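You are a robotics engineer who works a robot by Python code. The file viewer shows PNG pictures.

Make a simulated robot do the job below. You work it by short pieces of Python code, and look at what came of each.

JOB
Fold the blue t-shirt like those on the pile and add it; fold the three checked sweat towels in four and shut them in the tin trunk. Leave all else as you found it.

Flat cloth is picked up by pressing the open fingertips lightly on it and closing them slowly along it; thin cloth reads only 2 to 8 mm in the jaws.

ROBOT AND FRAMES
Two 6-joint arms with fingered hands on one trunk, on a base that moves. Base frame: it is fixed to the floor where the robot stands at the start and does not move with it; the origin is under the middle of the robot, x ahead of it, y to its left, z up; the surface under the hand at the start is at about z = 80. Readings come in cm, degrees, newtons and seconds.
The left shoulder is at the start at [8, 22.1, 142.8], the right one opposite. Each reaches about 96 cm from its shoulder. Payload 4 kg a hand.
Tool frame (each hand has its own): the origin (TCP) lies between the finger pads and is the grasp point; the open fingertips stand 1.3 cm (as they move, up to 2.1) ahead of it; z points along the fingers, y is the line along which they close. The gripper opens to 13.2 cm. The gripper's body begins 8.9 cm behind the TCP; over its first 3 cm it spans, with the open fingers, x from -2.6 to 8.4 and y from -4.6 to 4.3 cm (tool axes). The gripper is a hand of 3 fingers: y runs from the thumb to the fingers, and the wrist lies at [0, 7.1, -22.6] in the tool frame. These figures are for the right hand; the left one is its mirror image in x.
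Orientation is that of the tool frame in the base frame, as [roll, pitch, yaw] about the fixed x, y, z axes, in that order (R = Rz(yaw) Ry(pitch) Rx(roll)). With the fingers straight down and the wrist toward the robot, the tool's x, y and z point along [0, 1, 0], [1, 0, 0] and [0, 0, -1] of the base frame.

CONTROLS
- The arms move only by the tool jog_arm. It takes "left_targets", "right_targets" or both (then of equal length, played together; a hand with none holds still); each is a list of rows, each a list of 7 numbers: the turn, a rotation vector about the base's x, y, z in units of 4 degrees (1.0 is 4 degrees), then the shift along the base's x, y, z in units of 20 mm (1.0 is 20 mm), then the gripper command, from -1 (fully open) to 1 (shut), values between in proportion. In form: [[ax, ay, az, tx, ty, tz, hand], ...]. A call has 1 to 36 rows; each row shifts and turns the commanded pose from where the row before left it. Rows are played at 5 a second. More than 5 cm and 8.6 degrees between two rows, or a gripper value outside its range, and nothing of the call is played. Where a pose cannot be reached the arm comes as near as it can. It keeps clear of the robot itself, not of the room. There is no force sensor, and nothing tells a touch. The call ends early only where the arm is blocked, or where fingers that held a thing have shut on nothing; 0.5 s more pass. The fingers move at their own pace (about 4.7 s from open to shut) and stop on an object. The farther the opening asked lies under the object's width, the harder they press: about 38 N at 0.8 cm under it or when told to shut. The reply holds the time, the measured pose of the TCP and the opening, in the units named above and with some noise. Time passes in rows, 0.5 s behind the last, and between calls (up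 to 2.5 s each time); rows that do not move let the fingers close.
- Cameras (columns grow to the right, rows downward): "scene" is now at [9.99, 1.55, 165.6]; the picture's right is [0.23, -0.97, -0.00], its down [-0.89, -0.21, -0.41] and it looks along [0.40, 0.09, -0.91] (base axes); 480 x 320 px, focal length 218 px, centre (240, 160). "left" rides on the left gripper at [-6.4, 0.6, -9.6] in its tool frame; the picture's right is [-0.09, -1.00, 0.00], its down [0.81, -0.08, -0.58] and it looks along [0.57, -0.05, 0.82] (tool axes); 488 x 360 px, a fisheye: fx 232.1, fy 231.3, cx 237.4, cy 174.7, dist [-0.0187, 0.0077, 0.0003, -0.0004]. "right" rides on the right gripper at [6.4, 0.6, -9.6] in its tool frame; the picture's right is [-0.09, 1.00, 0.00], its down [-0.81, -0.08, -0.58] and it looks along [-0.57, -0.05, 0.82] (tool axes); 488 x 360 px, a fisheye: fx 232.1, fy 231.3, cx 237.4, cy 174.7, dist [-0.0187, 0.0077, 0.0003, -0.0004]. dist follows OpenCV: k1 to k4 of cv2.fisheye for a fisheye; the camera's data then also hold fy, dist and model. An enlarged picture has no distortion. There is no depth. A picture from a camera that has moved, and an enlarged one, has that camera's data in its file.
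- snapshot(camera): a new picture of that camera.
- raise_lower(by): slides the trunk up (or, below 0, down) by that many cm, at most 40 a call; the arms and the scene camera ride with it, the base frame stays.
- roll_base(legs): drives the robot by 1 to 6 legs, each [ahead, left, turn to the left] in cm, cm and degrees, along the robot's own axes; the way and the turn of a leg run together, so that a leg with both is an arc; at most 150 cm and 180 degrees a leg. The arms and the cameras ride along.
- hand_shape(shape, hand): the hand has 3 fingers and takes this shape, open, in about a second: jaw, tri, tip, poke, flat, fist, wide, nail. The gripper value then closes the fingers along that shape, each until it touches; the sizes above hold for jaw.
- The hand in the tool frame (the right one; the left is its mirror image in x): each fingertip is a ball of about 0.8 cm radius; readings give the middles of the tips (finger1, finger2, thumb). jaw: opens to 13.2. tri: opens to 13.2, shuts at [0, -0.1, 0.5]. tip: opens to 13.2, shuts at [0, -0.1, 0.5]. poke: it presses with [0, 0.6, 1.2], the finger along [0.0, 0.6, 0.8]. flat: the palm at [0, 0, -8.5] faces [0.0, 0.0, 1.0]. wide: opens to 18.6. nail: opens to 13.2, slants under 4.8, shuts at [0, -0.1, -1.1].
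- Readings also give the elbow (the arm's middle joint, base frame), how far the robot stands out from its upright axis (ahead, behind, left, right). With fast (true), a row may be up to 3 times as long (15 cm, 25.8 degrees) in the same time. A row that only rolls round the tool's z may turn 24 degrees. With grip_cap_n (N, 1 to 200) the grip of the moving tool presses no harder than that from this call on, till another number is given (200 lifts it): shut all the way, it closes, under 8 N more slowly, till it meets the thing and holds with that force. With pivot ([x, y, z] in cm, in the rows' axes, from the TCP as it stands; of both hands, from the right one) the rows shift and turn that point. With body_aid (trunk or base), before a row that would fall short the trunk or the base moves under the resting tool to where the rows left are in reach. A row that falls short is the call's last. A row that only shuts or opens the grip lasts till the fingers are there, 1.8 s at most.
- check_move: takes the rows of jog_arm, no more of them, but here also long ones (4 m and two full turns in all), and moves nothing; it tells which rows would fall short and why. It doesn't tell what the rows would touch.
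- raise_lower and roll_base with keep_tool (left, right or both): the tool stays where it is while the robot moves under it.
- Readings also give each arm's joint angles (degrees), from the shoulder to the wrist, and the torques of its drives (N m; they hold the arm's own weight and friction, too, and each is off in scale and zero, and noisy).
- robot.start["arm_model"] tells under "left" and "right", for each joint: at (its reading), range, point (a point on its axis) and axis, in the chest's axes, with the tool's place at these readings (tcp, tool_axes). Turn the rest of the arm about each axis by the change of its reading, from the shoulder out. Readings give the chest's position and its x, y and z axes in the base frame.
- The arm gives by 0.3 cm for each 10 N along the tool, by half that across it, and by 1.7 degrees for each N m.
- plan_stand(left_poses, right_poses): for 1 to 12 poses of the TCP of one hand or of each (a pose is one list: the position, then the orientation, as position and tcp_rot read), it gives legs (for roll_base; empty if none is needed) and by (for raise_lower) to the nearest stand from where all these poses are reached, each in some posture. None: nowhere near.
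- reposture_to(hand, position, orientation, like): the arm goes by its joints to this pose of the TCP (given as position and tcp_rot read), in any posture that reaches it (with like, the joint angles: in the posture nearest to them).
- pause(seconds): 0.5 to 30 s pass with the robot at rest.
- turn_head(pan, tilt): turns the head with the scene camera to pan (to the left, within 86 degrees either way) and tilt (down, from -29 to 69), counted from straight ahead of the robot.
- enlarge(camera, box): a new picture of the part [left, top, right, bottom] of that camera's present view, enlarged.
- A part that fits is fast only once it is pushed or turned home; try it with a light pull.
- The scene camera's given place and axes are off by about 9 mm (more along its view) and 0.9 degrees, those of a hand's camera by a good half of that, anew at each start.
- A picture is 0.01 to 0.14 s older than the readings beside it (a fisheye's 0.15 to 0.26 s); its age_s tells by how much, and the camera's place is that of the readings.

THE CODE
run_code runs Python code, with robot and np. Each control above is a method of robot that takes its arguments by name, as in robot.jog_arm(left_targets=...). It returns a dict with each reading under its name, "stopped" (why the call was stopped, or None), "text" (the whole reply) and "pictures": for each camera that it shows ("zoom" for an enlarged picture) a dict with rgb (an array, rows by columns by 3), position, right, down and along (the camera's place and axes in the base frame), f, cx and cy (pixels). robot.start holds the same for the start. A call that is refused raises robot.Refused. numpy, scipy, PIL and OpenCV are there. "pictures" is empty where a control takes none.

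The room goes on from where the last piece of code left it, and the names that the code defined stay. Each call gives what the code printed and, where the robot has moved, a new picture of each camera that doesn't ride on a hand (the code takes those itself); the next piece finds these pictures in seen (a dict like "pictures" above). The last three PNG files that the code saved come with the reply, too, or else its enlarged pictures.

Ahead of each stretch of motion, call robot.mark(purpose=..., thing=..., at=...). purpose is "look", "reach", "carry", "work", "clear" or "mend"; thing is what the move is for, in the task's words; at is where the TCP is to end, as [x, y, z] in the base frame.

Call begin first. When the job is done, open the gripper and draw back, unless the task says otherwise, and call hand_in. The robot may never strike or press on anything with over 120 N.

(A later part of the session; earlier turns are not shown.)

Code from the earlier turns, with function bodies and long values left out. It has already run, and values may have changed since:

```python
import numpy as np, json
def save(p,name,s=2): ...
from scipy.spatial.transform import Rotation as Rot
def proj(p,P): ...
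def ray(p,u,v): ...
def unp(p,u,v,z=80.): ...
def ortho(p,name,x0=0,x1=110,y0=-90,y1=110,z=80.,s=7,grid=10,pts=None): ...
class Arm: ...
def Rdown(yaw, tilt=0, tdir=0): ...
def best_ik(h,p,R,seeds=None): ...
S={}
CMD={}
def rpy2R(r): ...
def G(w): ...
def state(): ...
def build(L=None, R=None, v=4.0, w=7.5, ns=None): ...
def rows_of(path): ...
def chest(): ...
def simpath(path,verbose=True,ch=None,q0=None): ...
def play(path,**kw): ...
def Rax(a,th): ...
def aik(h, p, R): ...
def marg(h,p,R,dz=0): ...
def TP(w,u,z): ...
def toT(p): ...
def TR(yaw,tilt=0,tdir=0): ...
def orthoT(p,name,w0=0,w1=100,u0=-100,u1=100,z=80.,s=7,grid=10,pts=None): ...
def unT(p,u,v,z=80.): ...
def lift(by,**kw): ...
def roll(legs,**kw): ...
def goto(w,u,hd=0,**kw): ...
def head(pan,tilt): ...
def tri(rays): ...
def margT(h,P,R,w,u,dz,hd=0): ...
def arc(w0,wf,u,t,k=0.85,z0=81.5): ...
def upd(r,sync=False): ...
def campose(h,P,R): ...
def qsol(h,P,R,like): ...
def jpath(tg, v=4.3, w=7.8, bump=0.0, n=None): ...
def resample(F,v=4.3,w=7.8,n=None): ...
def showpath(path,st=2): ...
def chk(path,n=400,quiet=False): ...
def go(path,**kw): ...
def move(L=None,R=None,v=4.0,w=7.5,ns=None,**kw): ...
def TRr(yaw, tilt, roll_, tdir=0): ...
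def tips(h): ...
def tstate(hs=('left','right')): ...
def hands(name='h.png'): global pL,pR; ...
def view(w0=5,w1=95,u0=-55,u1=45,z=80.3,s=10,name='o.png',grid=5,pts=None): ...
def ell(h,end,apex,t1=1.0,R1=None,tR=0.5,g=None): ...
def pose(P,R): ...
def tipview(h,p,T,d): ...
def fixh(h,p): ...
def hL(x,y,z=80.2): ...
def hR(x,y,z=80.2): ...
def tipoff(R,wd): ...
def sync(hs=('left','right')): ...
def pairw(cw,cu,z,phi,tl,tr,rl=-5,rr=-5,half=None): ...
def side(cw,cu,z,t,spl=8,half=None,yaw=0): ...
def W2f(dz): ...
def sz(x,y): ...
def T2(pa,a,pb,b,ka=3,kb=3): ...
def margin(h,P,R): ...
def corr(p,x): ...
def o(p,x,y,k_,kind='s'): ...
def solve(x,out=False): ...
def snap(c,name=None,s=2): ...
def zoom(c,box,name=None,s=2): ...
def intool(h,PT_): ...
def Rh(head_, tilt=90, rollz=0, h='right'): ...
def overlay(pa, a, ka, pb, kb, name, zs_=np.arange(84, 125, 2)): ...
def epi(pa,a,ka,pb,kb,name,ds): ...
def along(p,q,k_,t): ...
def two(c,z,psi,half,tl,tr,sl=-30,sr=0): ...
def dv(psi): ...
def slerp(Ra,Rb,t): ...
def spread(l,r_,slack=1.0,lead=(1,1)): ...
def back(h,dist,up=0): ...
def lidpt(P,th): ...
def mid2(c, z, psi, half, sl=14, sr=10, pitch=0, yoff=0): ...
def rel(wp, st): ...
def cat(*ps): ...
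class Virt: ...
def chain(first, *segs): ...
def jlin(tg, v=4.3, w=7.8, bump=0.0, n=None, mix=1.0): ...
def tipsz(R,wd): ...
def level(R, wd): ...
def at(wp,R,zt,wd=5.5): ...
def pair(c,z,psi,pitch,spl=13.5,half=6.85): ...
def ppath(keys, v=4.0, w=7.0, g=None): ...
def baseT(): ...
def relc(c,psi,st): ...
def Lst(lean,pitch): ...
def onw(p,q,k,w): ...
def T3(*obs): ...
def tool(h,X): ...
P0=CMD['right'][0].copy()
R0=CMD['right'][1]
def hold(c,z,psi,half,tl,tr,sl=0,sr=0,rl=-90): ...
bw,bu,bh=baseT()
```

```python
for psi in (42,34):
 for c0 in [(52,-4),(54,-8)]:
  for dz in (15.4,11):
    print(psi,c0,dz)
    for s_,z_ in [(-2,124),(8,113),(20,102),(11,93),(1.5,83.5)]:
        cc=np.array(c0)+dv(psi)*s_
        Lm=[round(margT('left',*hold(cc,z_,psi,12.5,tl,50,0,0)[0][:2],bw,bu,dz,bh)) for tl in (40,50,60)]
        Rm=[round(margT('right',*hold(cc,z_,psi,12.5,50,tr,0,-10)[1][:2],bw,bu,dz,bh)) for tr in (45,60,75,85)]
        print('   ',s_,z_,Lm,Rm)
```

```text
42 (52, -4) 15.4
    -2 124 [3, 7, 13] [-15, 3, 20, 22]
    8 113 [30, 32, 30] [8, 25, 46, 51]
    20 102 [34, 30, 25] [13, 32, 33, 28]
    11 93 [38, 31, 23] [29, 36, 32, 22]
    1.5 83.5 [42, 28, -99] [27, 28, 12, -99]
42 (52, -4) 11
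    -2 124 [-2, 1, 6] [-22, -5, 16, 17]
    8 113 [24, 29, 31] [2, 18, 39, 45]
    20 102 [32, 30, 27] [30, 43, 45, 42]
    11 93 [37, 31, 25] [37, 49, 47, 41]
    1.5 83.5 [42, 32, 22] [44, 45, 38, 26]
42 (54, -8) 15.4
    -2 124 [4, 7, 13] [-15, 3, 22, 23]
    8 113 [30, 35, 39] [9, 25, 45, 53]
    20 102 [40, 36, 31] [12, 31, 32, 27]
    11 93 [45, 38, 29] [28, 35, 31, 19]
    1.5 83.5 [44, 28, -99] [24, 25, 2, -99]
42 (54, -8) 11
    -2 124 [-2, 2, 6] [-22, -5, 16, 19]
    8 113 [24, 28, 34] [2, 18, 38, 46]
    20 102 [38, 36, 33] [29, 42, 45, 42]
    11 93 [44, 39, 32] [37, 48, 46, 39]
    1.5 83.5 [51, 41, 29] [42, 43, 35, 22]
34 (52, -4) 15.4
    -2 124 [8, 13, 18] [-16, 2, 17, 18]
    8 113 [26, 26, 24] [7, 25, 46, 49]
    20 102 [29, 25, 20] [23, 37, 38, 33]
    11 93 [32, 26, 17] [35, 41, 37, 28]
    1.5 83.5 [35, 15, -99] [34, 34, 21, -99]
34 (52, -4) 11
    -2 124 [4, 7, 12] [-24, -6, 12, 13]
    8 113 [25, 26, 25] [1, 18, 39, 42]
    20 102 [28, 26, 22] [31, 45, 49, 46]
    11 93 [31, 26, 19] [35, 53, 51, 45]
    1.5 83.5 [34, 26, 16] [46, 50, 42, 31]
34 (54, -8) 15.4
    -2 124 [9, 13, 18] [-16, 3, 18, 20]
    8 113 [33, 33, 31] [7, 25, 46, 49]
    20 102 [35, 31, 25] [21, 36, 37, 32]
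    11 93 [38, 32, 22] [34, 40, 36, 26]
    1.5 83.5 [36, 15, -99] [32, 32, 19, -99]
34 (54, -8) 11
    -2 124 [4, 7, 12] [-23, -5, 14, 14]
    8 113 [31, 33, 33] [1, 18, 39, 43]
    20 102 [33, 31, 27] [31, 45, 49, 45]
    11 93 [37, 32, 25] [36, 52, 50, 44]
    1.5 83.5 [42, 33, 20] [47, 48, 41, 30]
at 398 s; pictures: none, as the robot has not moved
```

```python
from scipy.interpolate import PchipInterpolator as PI
from scipy.spatial.transform import RotationSpline
c0=np.array([53.,-6.]); psiG=42
lF,rF=hold(c0-2*dv(psiG),126,psiG,12.2,63,80,0,-10)
def spl(ts,Ps,Rs,g=1.0):
    f=PI(ts,np.array(Ps)); rs=RotationSpline(ts,Rot.from_matrix(np.array(Rs)))
    return lambda t:[f(t),rs(t).as_matrix(),g]
ts=[0,0.35,0.7,1]
fL=spl(ts,[CMD['left'][0],TP(63,-3,137),TP(53,3,133),lF[0]],[CMD['left'][1],Rh(28,60,-10,'left'),Rh(-18,63,-45,'left'),lF[1]])
d0=toT(CMD['right'][0]-CMD['left'][0]); L0=np.linalg.norm(d0); az0=np.degrees(np.arctan2(d0[1],d0[0]))%360; el0=np.degrees(np.arcsin(d0[2]/L0)); print(L0,az0,el0)
fo=PI(ts,np.array([[L0,az0,el0],[23.0,235,-62],[23.0,280,-28],[24.4,312,0]]))
rsR=RotationSpline(ts,Rot.from_matrix(np.array([CMD['right'][1],Rh(28,88,-5),Rh(38,83,-40),rF[1]])))
def fR(t):
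    L_,a_,e_=fo(t); o_=L_*np.r_[np.cos(np.radians(e_))*dv(a_),np.sin(np.radians(e_))]
    return [fL(t)[0]+TP(*o_),rsR(t).as_matrix(),1.0]
path=resample({'left':fL,'right':fR},v=3,w=6.5)
showpath(path); simpath(path); chk(path)
print(np.degrees(Rot.from_matrix(Rh(32,80,-90)@rF[1].T).magnitude()))
```

```text
24.46681825680281 165.06571533462855 -82.71089391012255
left [[68, -10, 137], [66, -7, 137], [64, -4, 137], [62, -2, 137], [59, 0, 136], [56, 2, 135], [53, 3, 133], [51, 3, 132], [48, 3, 130], [46, 3, 128], [43, 2, 126]]
right [[63, -10, 114], [60, -10, 115], [58, -11, 116], [56, -13, 117], [55, -15, 119], [56, -16, 120], [56, -17, 122], [58, -17, 123], [59, -17, 124], [59, -17, 125], [60, -16, 126]]
left rows 21 maxerr 0.01 bad [] qmin [-39. -28.   0.  91. -50. -86.  92.] qmax [ 27.  39.   0. 143.  98. -57. 152.] end [ 27. -28.   0. 135.  98. -72. 104.] step 15
right rows 21 maxerr 0.01 bad [] qmin [-25. -12.   0.  89.  13. -90. -17.] qmax [  2.  -3.   0. 128. 105. -20.   3.] end [-11.  -3.   0. 128.  13. -87. -17.] step 8
left hand would fall short: row 20, 21 (row 20: the arm would meet the robot's body; short by 1.7 cm and 5.0 degrees; the last pose is in reach with the trunk moved by -50.0 cm; with body_aid the robot looks for a place from which the rows are in reach)
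2.4762620037939424e-14
at 398 s; pictures: scene
```

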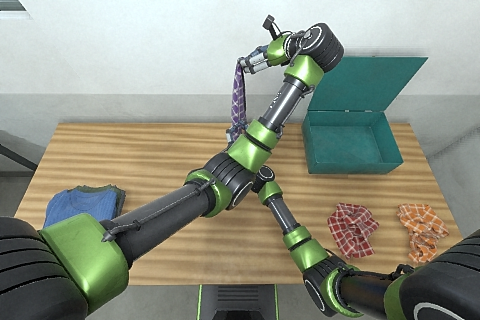

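```python
def hpath(keys,v=3.0,w=6.0):
    # keys: (cw,cu,z,psi,half,tl,tr,sl,sr)
    keys=[np.array(k,float) for k in keys]; out=None
    f=lambda k:hold(k[:2],*k[2:])
    with Virt():
        for i in range(len(keys)-1):
            k0,k1=keys[i],keys[i+1]; F={}
            for j,h in enumerate(('left','right')):
                p0=f(k0)[j]; dp=CMD[h][0]-p0[0]; dr=Rot.from_matrix(CMD[h][1]@p0[1].T).as_rotvec()
                def fn(t,j=j,dp=dp,dr=dr,k0=k0,k1=k1,g0=CMD[h][2]):
                    p=f(k0+(k1-k0)*t)[j]
                    return [p[0]+dp*(1-t),Rot.from_rotvec(dr*(1-t)).as_matrix()@p[1],g0]
                F[h]=fn
            seg=resample(F,v[i] if np.ndim(v) else v,w)
            for h in seg: CMD[h]=list(seg[h][-1])
            out=seg if out is None else cat(out,seg)
    return out
def mkspread(c0,psiG):
    global lF,rF
    lF,rF=hold(c0-2*dv(psiG),126,psiG,12.2,63,80,0,-10)
    fL=spl(ts,[CMD['left'][0],TP(64,-3,137),TP(55,3,133),lF[0]],[CMD['left'][1],Rh(28,60,-10,'left'),Rh(-20,63,-45,'left'),lF[1]])
    fo=PI(ts,np.array([[L0,az0,el0],[23.0,235,-62],[23.0,278,-28],[24.4,270+psiG,0]]))
    rsR=RotationSpline(ts,Rot.from_matrix(np.array([CMD['right'][1],Rh(25,88,-5),Rh(33,83,-40),rF[1]])))
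    def fR(t):
        L_,a_,e_=fo(t); o_=L_*np.r_[np.cos(np.radians(e_))*dv(a_),np.sin(np.radians(e_))]
        return [fL(t)[0]+TP(*o_),rsR(t).as_matrix(),1.0]
    return resample({'left':fL,'right':fR},v=3,w=6.5)
for c0,psiG in [((56,-6),42),((57,-9),42),((56,-8),36),((55,-10),38)]:
    c0=np.array(c0,float); d_=dv(psiG)
    path=mkspread(c0,psiG)
    kk=lambda s_,z_,tl,tr:(*(c0+s_*d_),z_,psiG,12.2,tl,tr,0,-10)
    pp=chain(path,lambda:hpath([kk(-2,126,63,80),kk(20,102,45,64),kk(1.5,83.5,42,55)],v=4.5))
    print(c0,psiG); simpath(pp); chk(pp,n=250,quiet=True)
```

```text
[56. -6.] 42
left rows 35 maxerr 0.01 bad [] qmin [-39. -23.   0.  51. -50. -86.  49.] qmax [ 30.  39.   0. 141.  99. -59. 152.] end [ 20.  -1.   0.  51.  99. -68.  49.] step 14
right rows 35 maxerr 0.01 bad [] qmin [-26. -12.   0.  28.   5. -87. -21.] qmax [ -0.  41.   0. 123. 105. -19.   5.] end [-16.  25.   0.  28.   6. -39. -21.] step 23
[57. -9.] 42
left rows 35 maxerr 0.01 bad [] qmin [-39. -24.   0.  50. -50. -86.  48.] qmax [ 25.  39.   0. 141. 104. -59. 152.] end [ 13.  -1.   0.  50. 104. -63.  48.] step 14
right rows 35 maxerr 0.01 bad [] qmin [-26. -12.   0.  26.   6. -88. -26.] qmax [ -0.  40.   0. 122. 105. -19.   5.] end [-12.  26.   0.  26.   8. -38. -26.] step 23
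[56. -8.] 36
left rows 35 maxerr 0.01 bad [] qmin [-39. -19.   0.  45. -50. -86.  49.] qmax [ 26.  39.   0. 141.  98. -58. 152.] end [ 18.   3.   0.  45.  96. -71.  49.] step 14
right rows 35 maxerr 0.01 bad [] qmin [-26. -12.   0.  39.   3. -87. -17.] qmax [ -0.  35.   0. 127. 105. -19.   4.] end [-14.  19.   0.  39.   4. -43. -14.] step 19
[ 55. -10.] 38
left rows 35 maxerr 0.01 bad [] qmin [-39. -23.   0.  51. -50. -86.  49.] qmax [ 24.  39.   0. 141. 100. -59. 152.] end [ 14.  -1.   0.  51. 100. -66.  49.] step 14
right rows 35 maxerr 0.01 bad [] qmin [-26. -12.   0.  42.   4. -88. -20.] qmax [ -0.  32.   0. 128. 105. -19.   5.] end [-12.  16.   0.  42.   6. -44. -20.] step 17
at 398 s; pictures: scene
```

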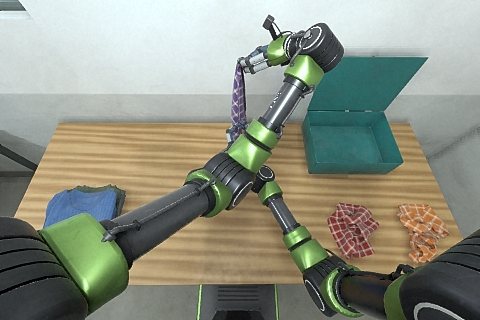

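```python
c0=np.array([55.,-9.]); psiG=39
path=mkspread(c0,psiG)
robot.mark(purpose='work',thing='purple sweat towel',at=[float(x) for x in TP(*c0,126)])
if go(path):
    robot.pause(seconds=0.8)
    tstate(); hands(); sc=snap('scene')
    c_=proj(sc,np.array([TP(*c0,110)]))[0]
    zS=zoom('scene',[c_[0]-70,c_[1]-65,c_[0]+70,c_[1]+60],'z.png',3)
```

```text
left T [ 45.84  -0.85 126.07] cmd-meas [-0.07  0.07 -0.07] w 0.46 tipz [124.58 125.05 125.48] tq [-0.16, 0.57, -1.22, 7.4, 1.26, 0.15, 0.02]
right T [ 61.12 -19.81 125.93] cmd-meas [-0.    0.07  0.07] w 0.68 tipz [125.44 125.72 124.86] tq [-0.97, 11.82, -0.11, 9.58, 0.19, 0.48, -0.05]
at 405 s; pictures: scene, h.png, z.png
```

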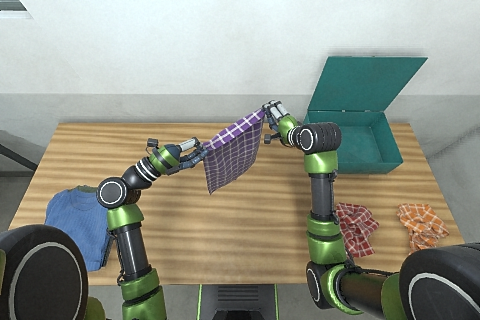

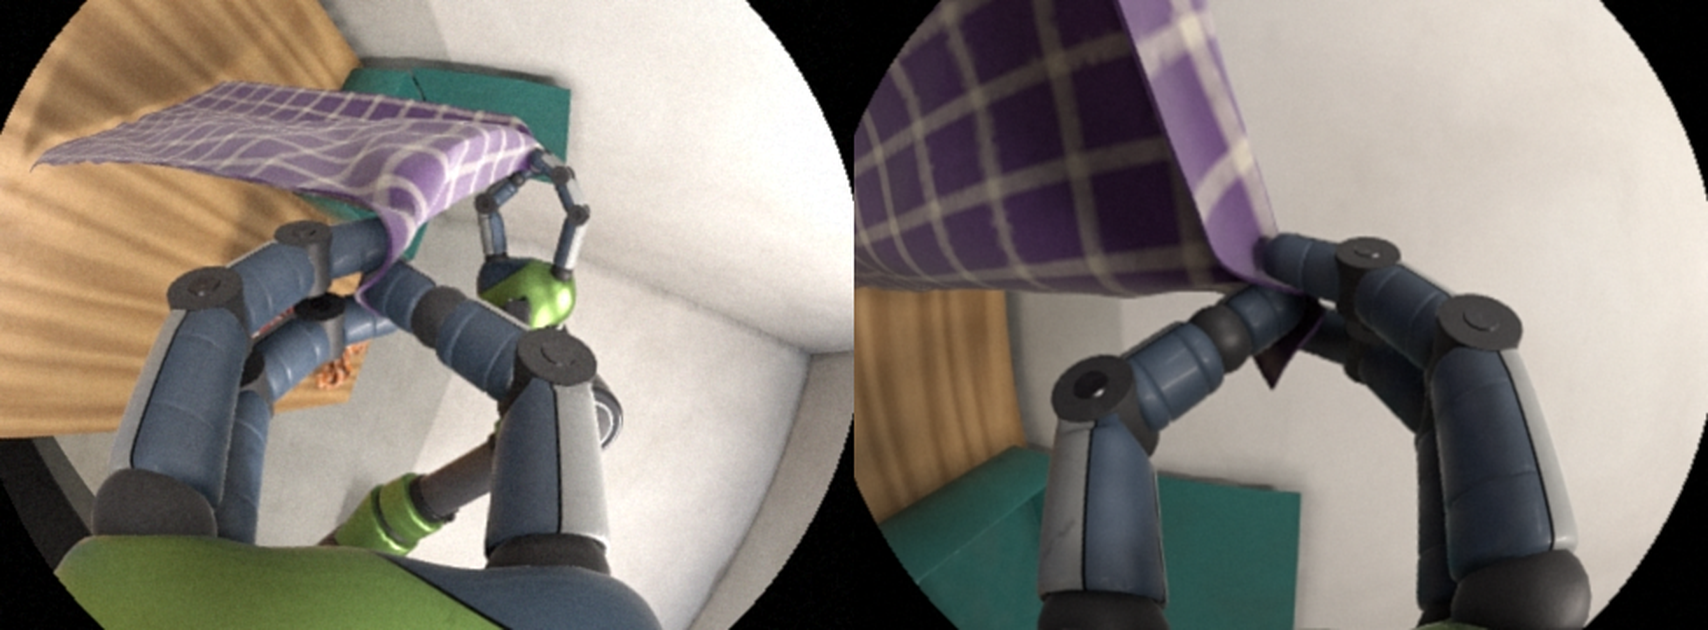

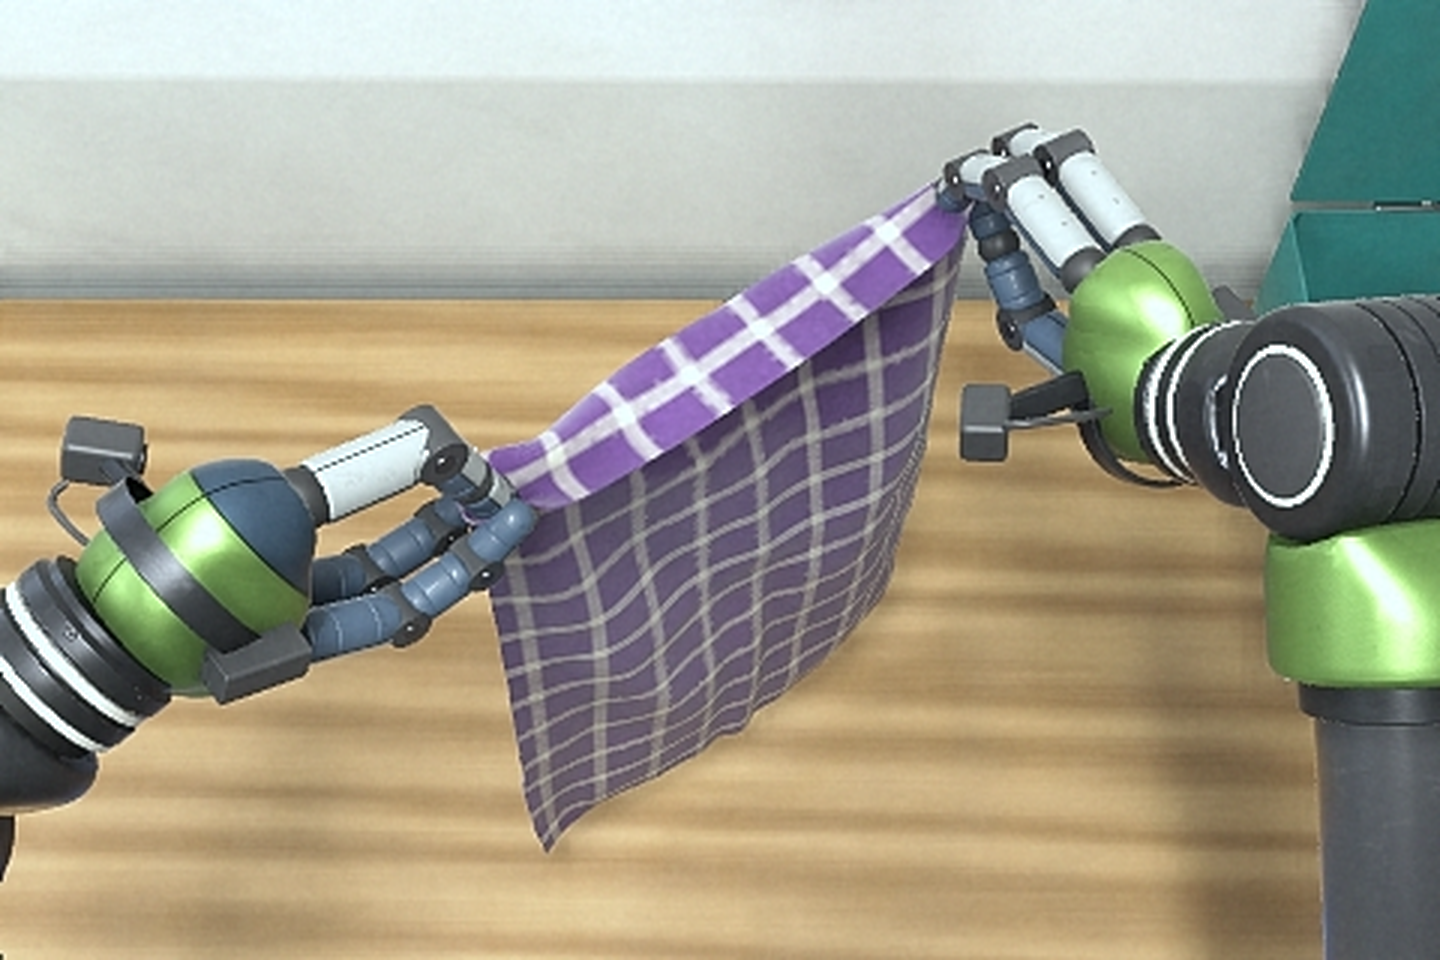

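```python
zL=zoom('left',[10,30,170,130],'z2.png',2)
c_=proj(sc,np.array([TP(*c0,90)]))[0]
zS2=zoom('scene',[c_[0]-40,c_[1]-35,c_[0]+40,c_[1]+25],'z.png',3)
```

```text
at 407 s; pictures: z2.png, z.png
```

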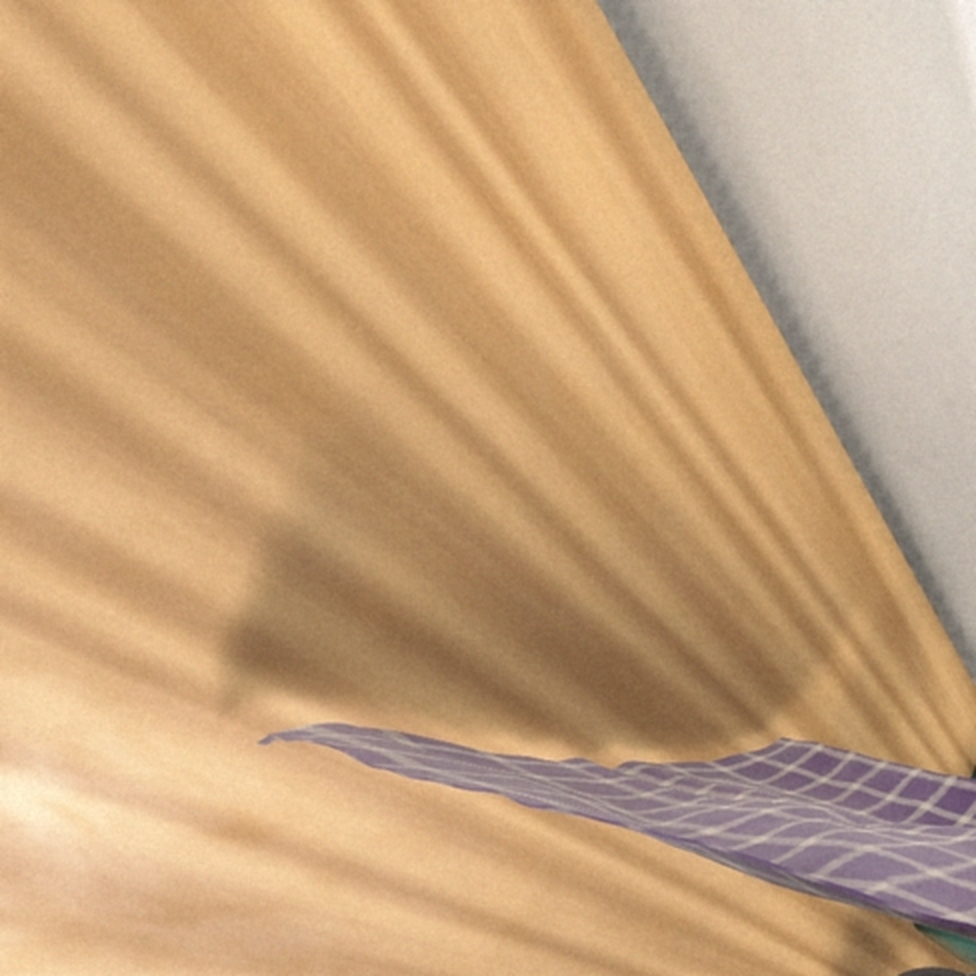

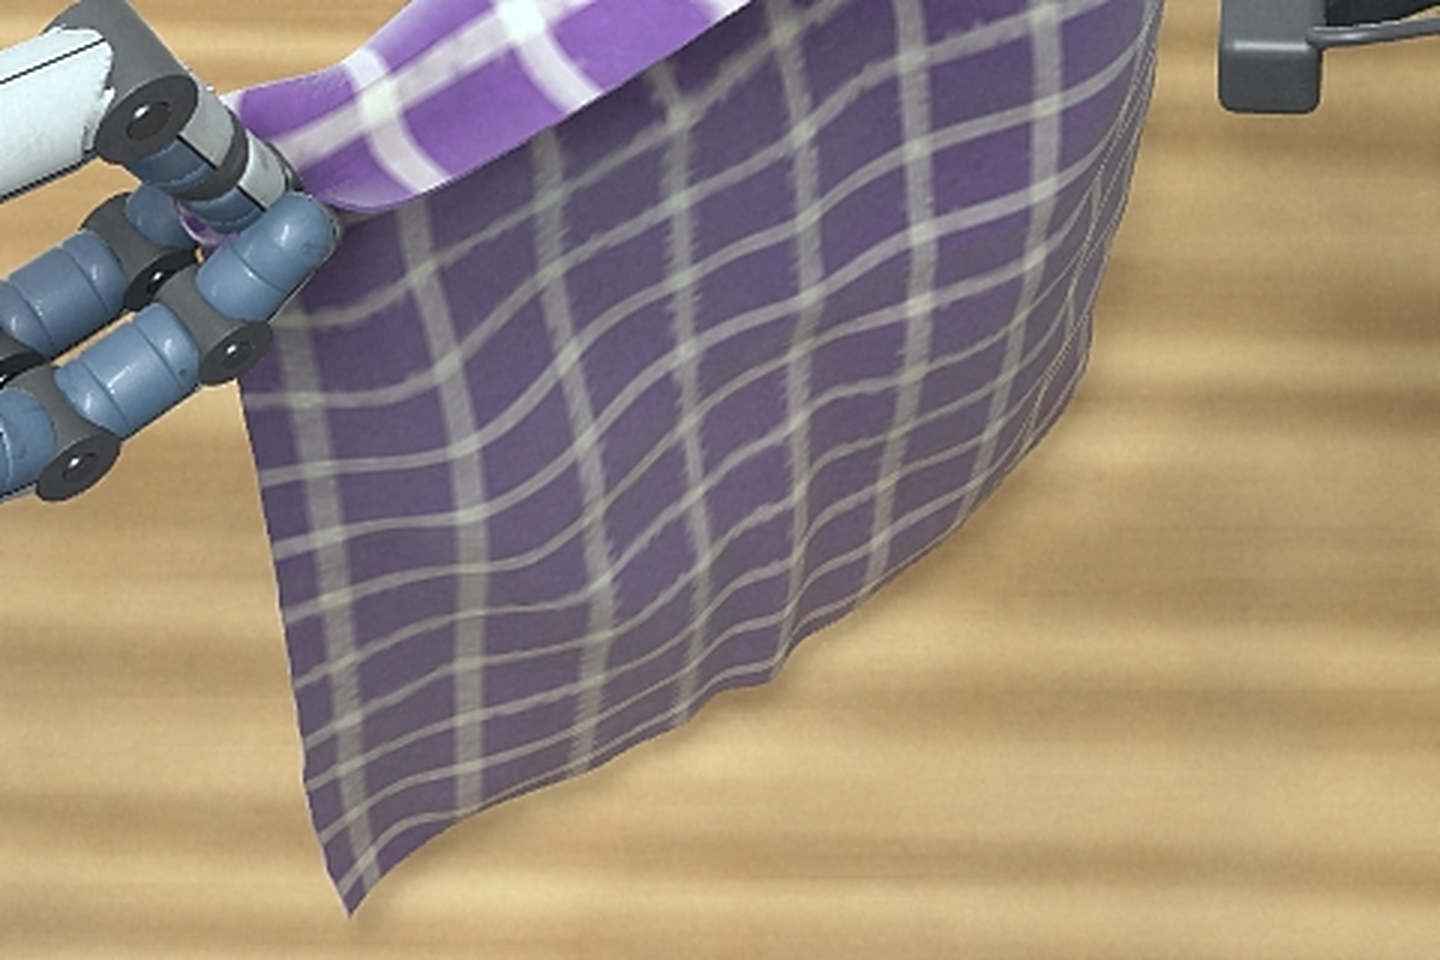

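```python
def inpl(X,c=None,psi=None):
    c=c0 if c is None else c; psi=psiG if psi is None else psi
    v_=np.array(X[:2])-c; return np.round([v_@dv(psi),v_@dv(psi+90),X[2]],1)
for nm,a,b in [('BL',(349,916),(259,743)),('BR',(1092,322),(782,739)),('mid',(775,680),(612,769))]:
    X,e=T3((zS2,a,3),(zL,b,2)); print(nm,X,e,'s,n,z',inpl(X))
print(inpl(toT(S['left_position'])),inpl(toT(S['right_position'])))
# top hem
for a,b in [((720,410),(1205-854,185)),]:
    pass
print([inpl(along(zS,(720,412),3,t)) for t in (58,60,62)])
print([inpl(along(zS,(668,340),3,t)) for t in (58,60,62,64)])
```

```text
BL [46.6  1.9 84.3] [0.09, 0.09] s,n,z [ 0.3 13.8 84.3]
BR [ 65.7 -19.8  84. ] [0.66, 0.66] s,n,z [  1.5 -15.1  84. ]
mid [ 54.6 -10.2  83.2] [0.16, 0.16] s,n,z [-1.1 -0.7 83.2]
[ -2.   12.1 126.1] [ -2.  -12.3 125.9]
[array([ -7.5,   5.5, 132. ]), array([ -6.6,   4.8, 130.4]), array([ -5.6,   4.2, 128.7])]
[array([ -4.9,   5.6, 133.5]), array([ -3.8,   5. , 131.9]), array([ -2.9,   4.4, 130.3]), array([ -1.9,   3.7, 128.7])]
at 407 s; pictures: none, as the robot has not moved
```

```python
d_=dv(psiG)
kk=lambda s_,z_,tl,tr,half=12.2:(*(c0+s_*d_),z_,psiG,half,tl,tr,0,-10)
keys=[kk(-2,126,63,80),kk(-2.6,123.6,62,79),kk(1.2,121,60,78),kk(10,113.2,53,72),kk(22.6,100.2,46,64)]
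path=hpath(keys,v=[1.6,2.0,2.6,2.6])
pp=chain(path,lambda:hpath([keys[-1],kk(3.5,83.3,42,55)],v=4))
simpath(pp)
if chk(pp) and go(path):
    tstate(); hands(); zz=view(35,92,-32,28,z=80.2,s=15)
```

```text
left rows 24 maxerr 0.00 bad [] qmin [ 17. -25.   0.  46.  89. -77.  48.] qmax [ 27.  16.   0. 131.  99. -67. 103.] end [ 17.   2.   0.  46.  99. -68.  48.] step 9
right rows 24 maxerr 0.19 bad [] qmin [-21.  -4.   0.  13.   5. -86. -19.] qmax [ -6.  48.   0. 126.  14. -38. -11.] end [-14.  24.   0.  29.   6. -39. -19.] step 28
every row is in reach
left T [ 65.03  14.61 100.15] cmd-meas [-0.14  0.09  0.05] w 0.46 tipz [98.71 99.14 99.58] tq [-1.29, 19.4, -0.62, 6.68, 1.29, -0.09, -0.09]
right T [80.3  -4.11 99.95] cmd-meas [-0.06 -0.15  0.25] w 0.68 tipz [99.34 99.62 98.96] tq [-0.13, 31.36, -0.45, 8.42, 0.25, 0.33, -0.24]
at 411 s; pictures: scene, h.png, o.png
```

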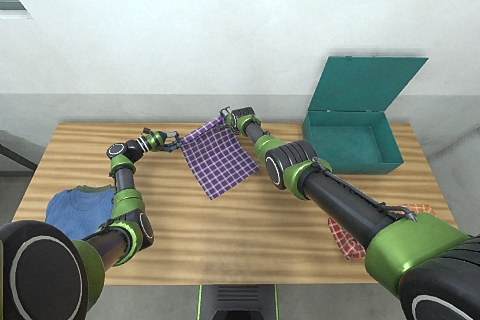

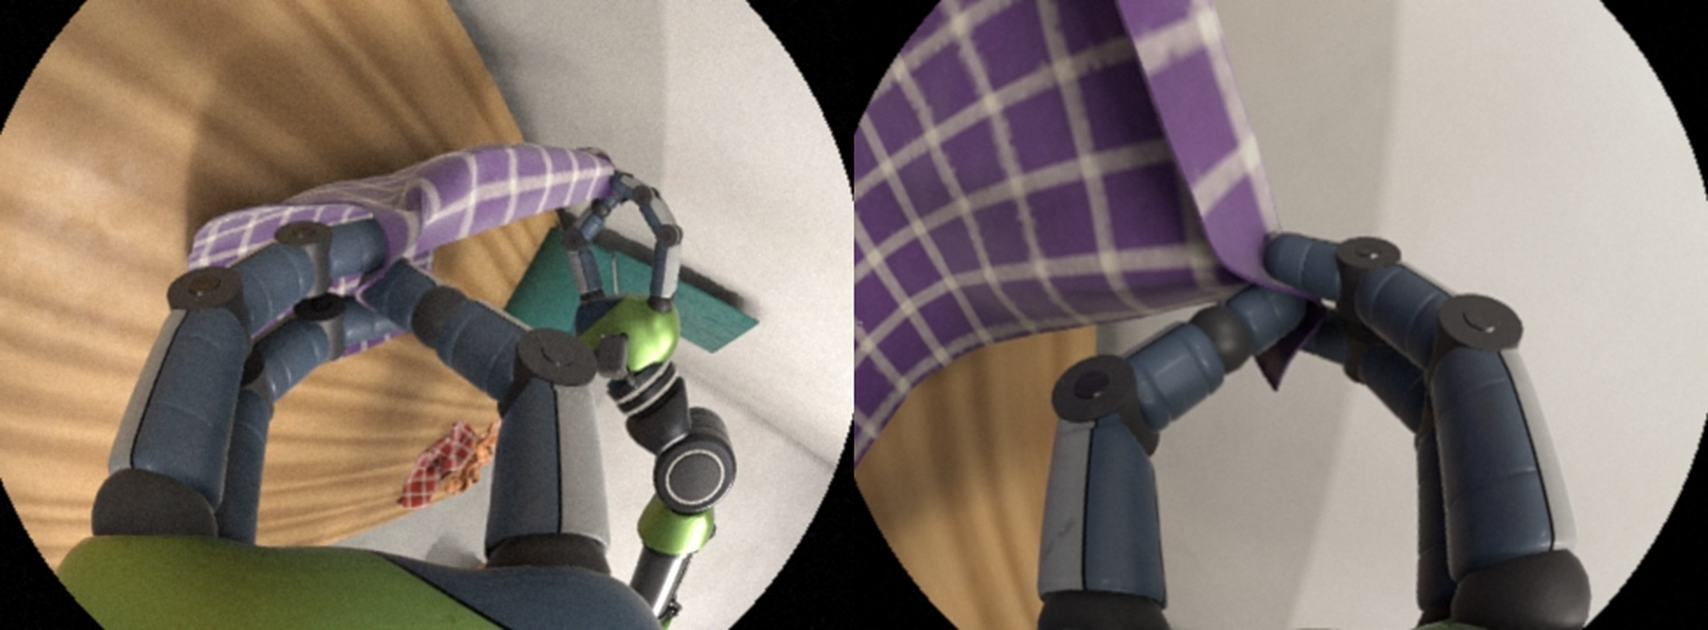

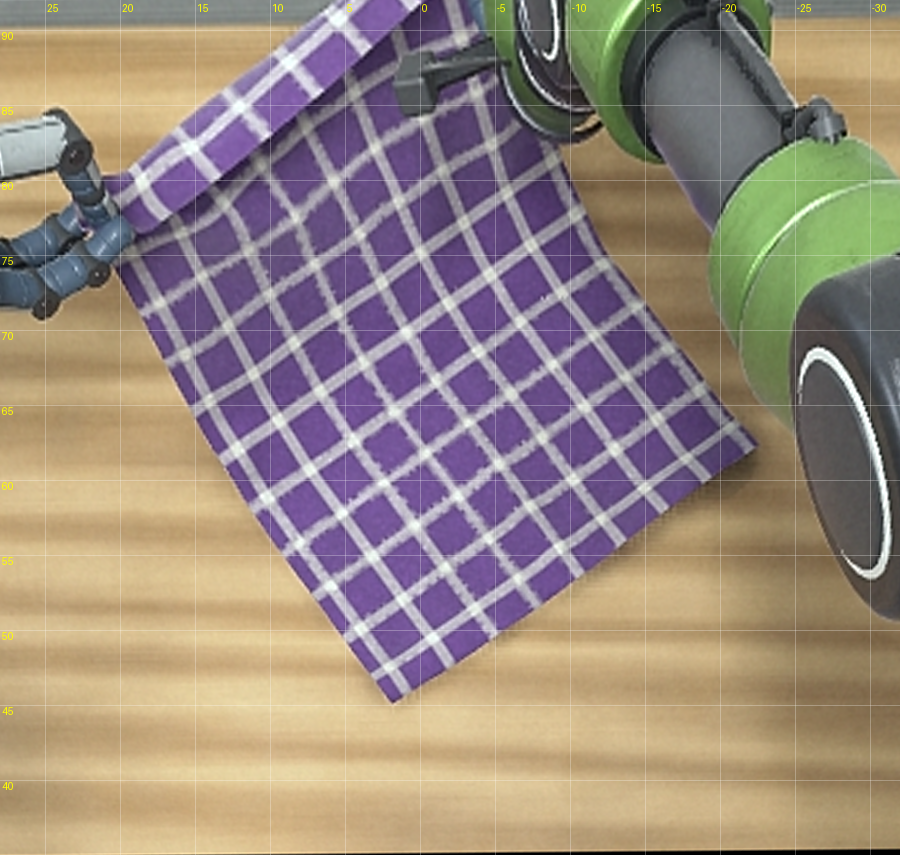

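```python
kprev=keys[-1]
c0=np.array([53.75,-10.3]); psiG=35.6; d_=dv(psiG)
print(inpl(toT(S['left_position'])),inpl(toT(S['right_position'])))
keys=[kprev,kk(19.3,100.4,46,64),kk(14,96.8,45,62),kk(9,92.0,44,59)]
path=hpath(keys,v=[2.0,2.2,2.2])
if go(path):
    tstate(); hands(); zz=view(35,92,-32,28,z=80.6,s=15)
```

```text
[ 23.7  13.7 100.1] [ 25.2 -10.4  99.9]
left T [54.05  4.66 91.95] cmd-meas [-0.09  0.2   0.05] w 0.46 tipz [90.51 90.94 91.38] tq [0.06, 10.44, 0.13, 6.34, 1.03, -0.42, -0.01]
right T [ 68.11 -15.05  91.86] cmd-meas [0.06 0.07 0.14] w 0.68 tipz [91.23 91.49 90.9 ] tq [0.57, 19.91, -0.73, 9.54, 0.16, 0.13, -0.1]
at 415 s; pictures: scene, h.png, o.png
```

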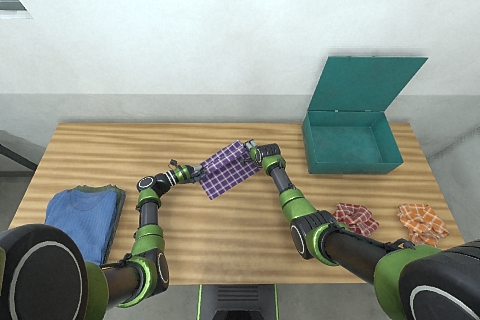

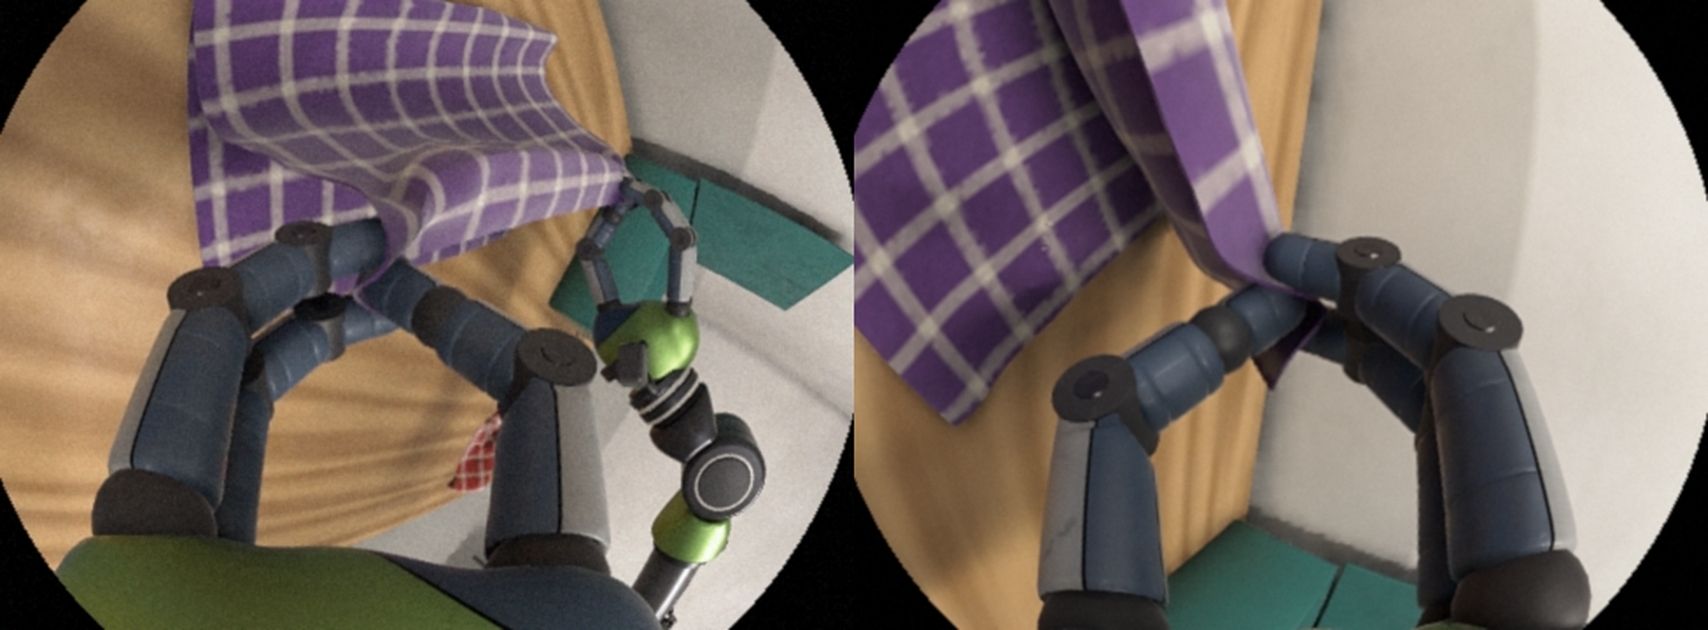

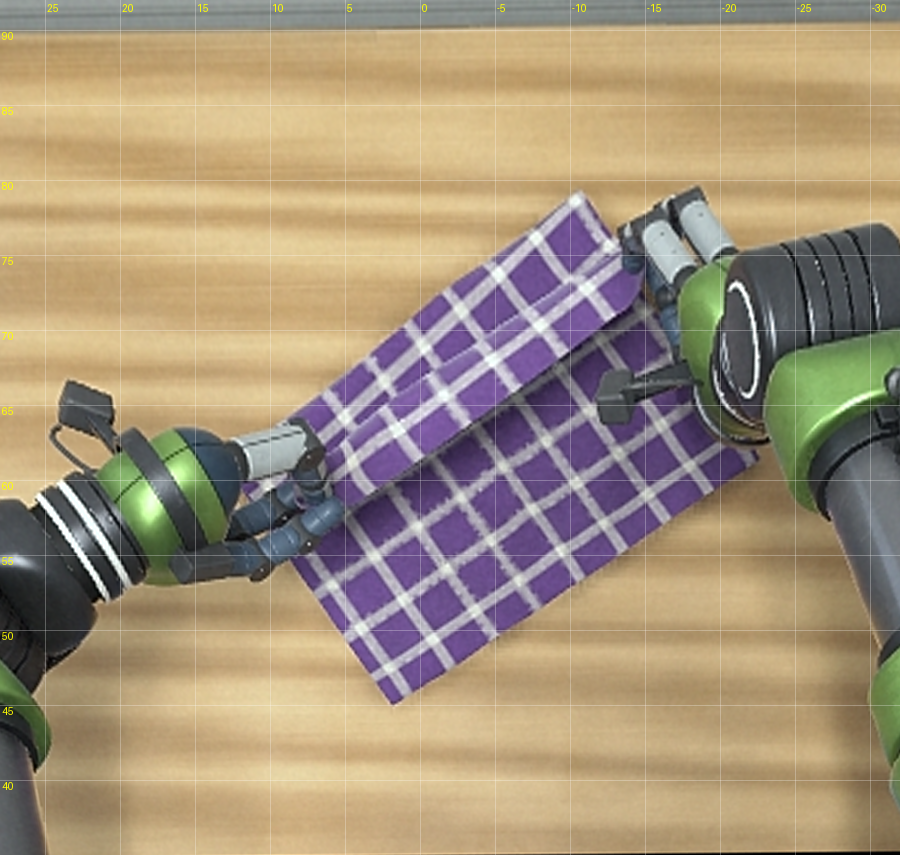

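```python
zz=view(50,85,-22,18,z=81.6,s=26,grid=2)
zL=zoom('left',[90,0,330,170],'z2.png',2)
```

```text
at 415 s; pictures: o.png, z2.png
```

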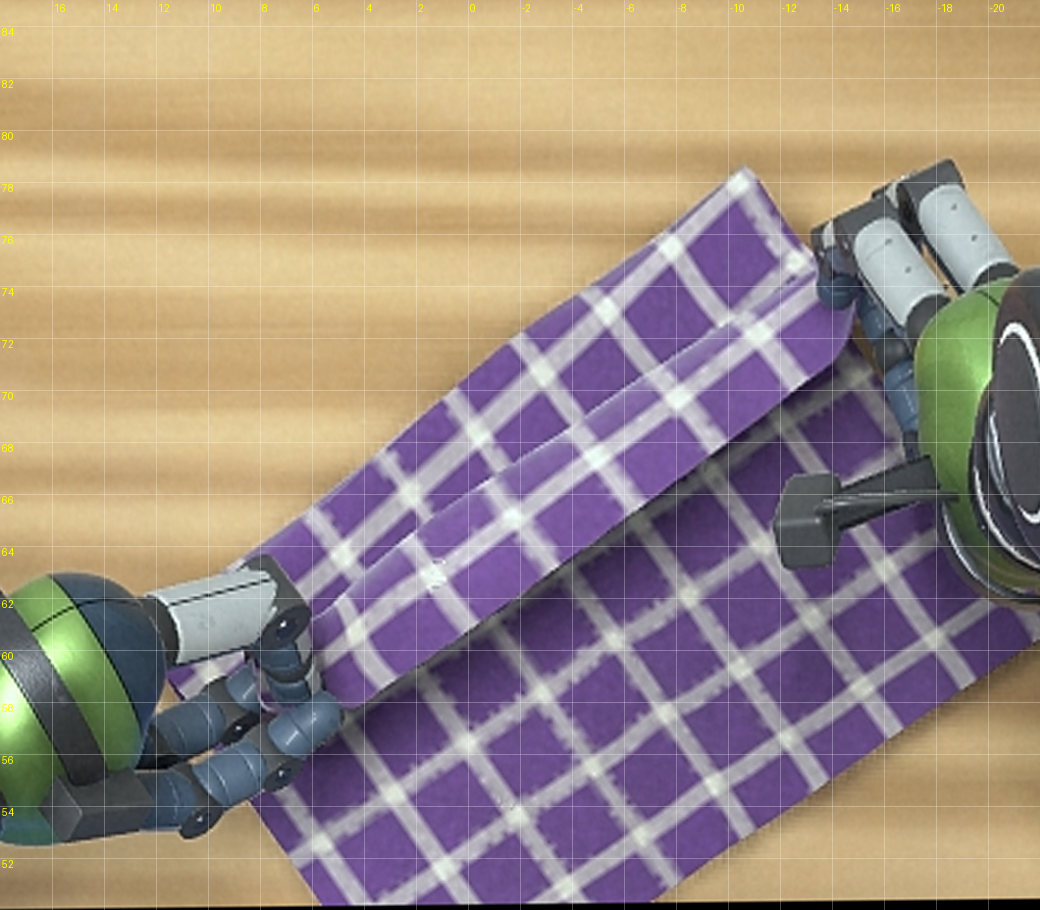

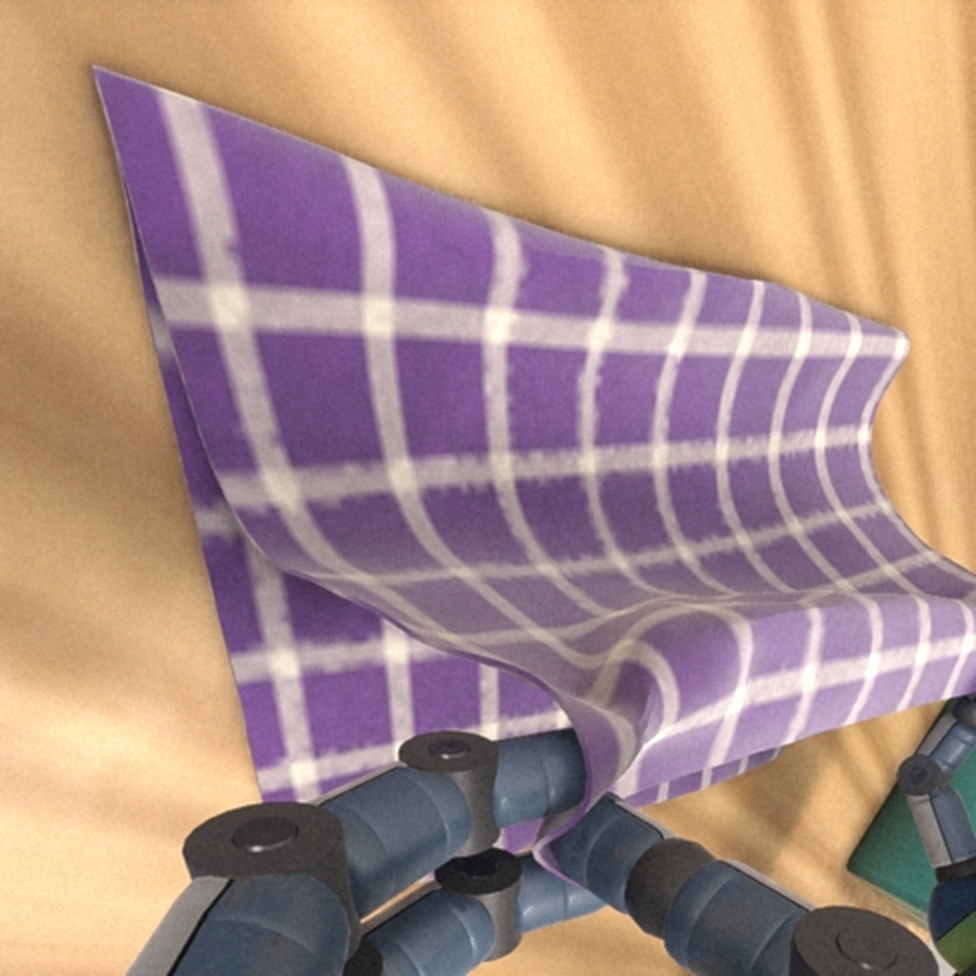

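```python
for q in [(95,67),(162,345),(203,520),(237,672),(262,783)]:
    print(q,inpl(unT(zL,q[0]/2-.25,q[1]/2-.25,80.3)))
print('top stripes at first long stripe')
for q,z_ in [((228,305),81),((282,488),81.5)]:
    print(q,inpl(unT(zL,q[0]/2-.25,q[1]/2-.25,z_)))
print('right crease',inpl(unT(zL,905/2,335/2,81.6)),inpl([78.4,-10.6,81.6]))
print('hem corners',inpl([45.1,1.8,80]),inpl([61.6,-22.5,80]))
```

```text
(95, 67) [19.9 14.4 80.3]
(162, 345) [16.  14.4 80.3]
(203, 520) [12.7 14.5 80.3]
(237, 672) [ 9.  14.6 80.3]
(262, 783) [ 5.5 14.8 80.3]
top stripes at first long stripe
(228, 305) [16.9 13.1 81. ]
(282, 488) [13.5 12.9 81.5]
right crease [ 20.  -15.3  81.6] [ 19.9 -14.6  81.6]
hem corners [ 0.  14.9 80. ] [ -0.7 -14.5  80. ]
at 415 s; pictures: none, as the robot has not moved
```

```python
zL2=zoom('left',[160,60,370,200],'z2.png',2)
zL3=zoom('left',[290,10,370,130],'z3.png',2)
zR=zoom('right',[90,0,270,190],'z.png',2)
```

```text
at 415 s; pictures: z2.png, z3.png, z.png
```

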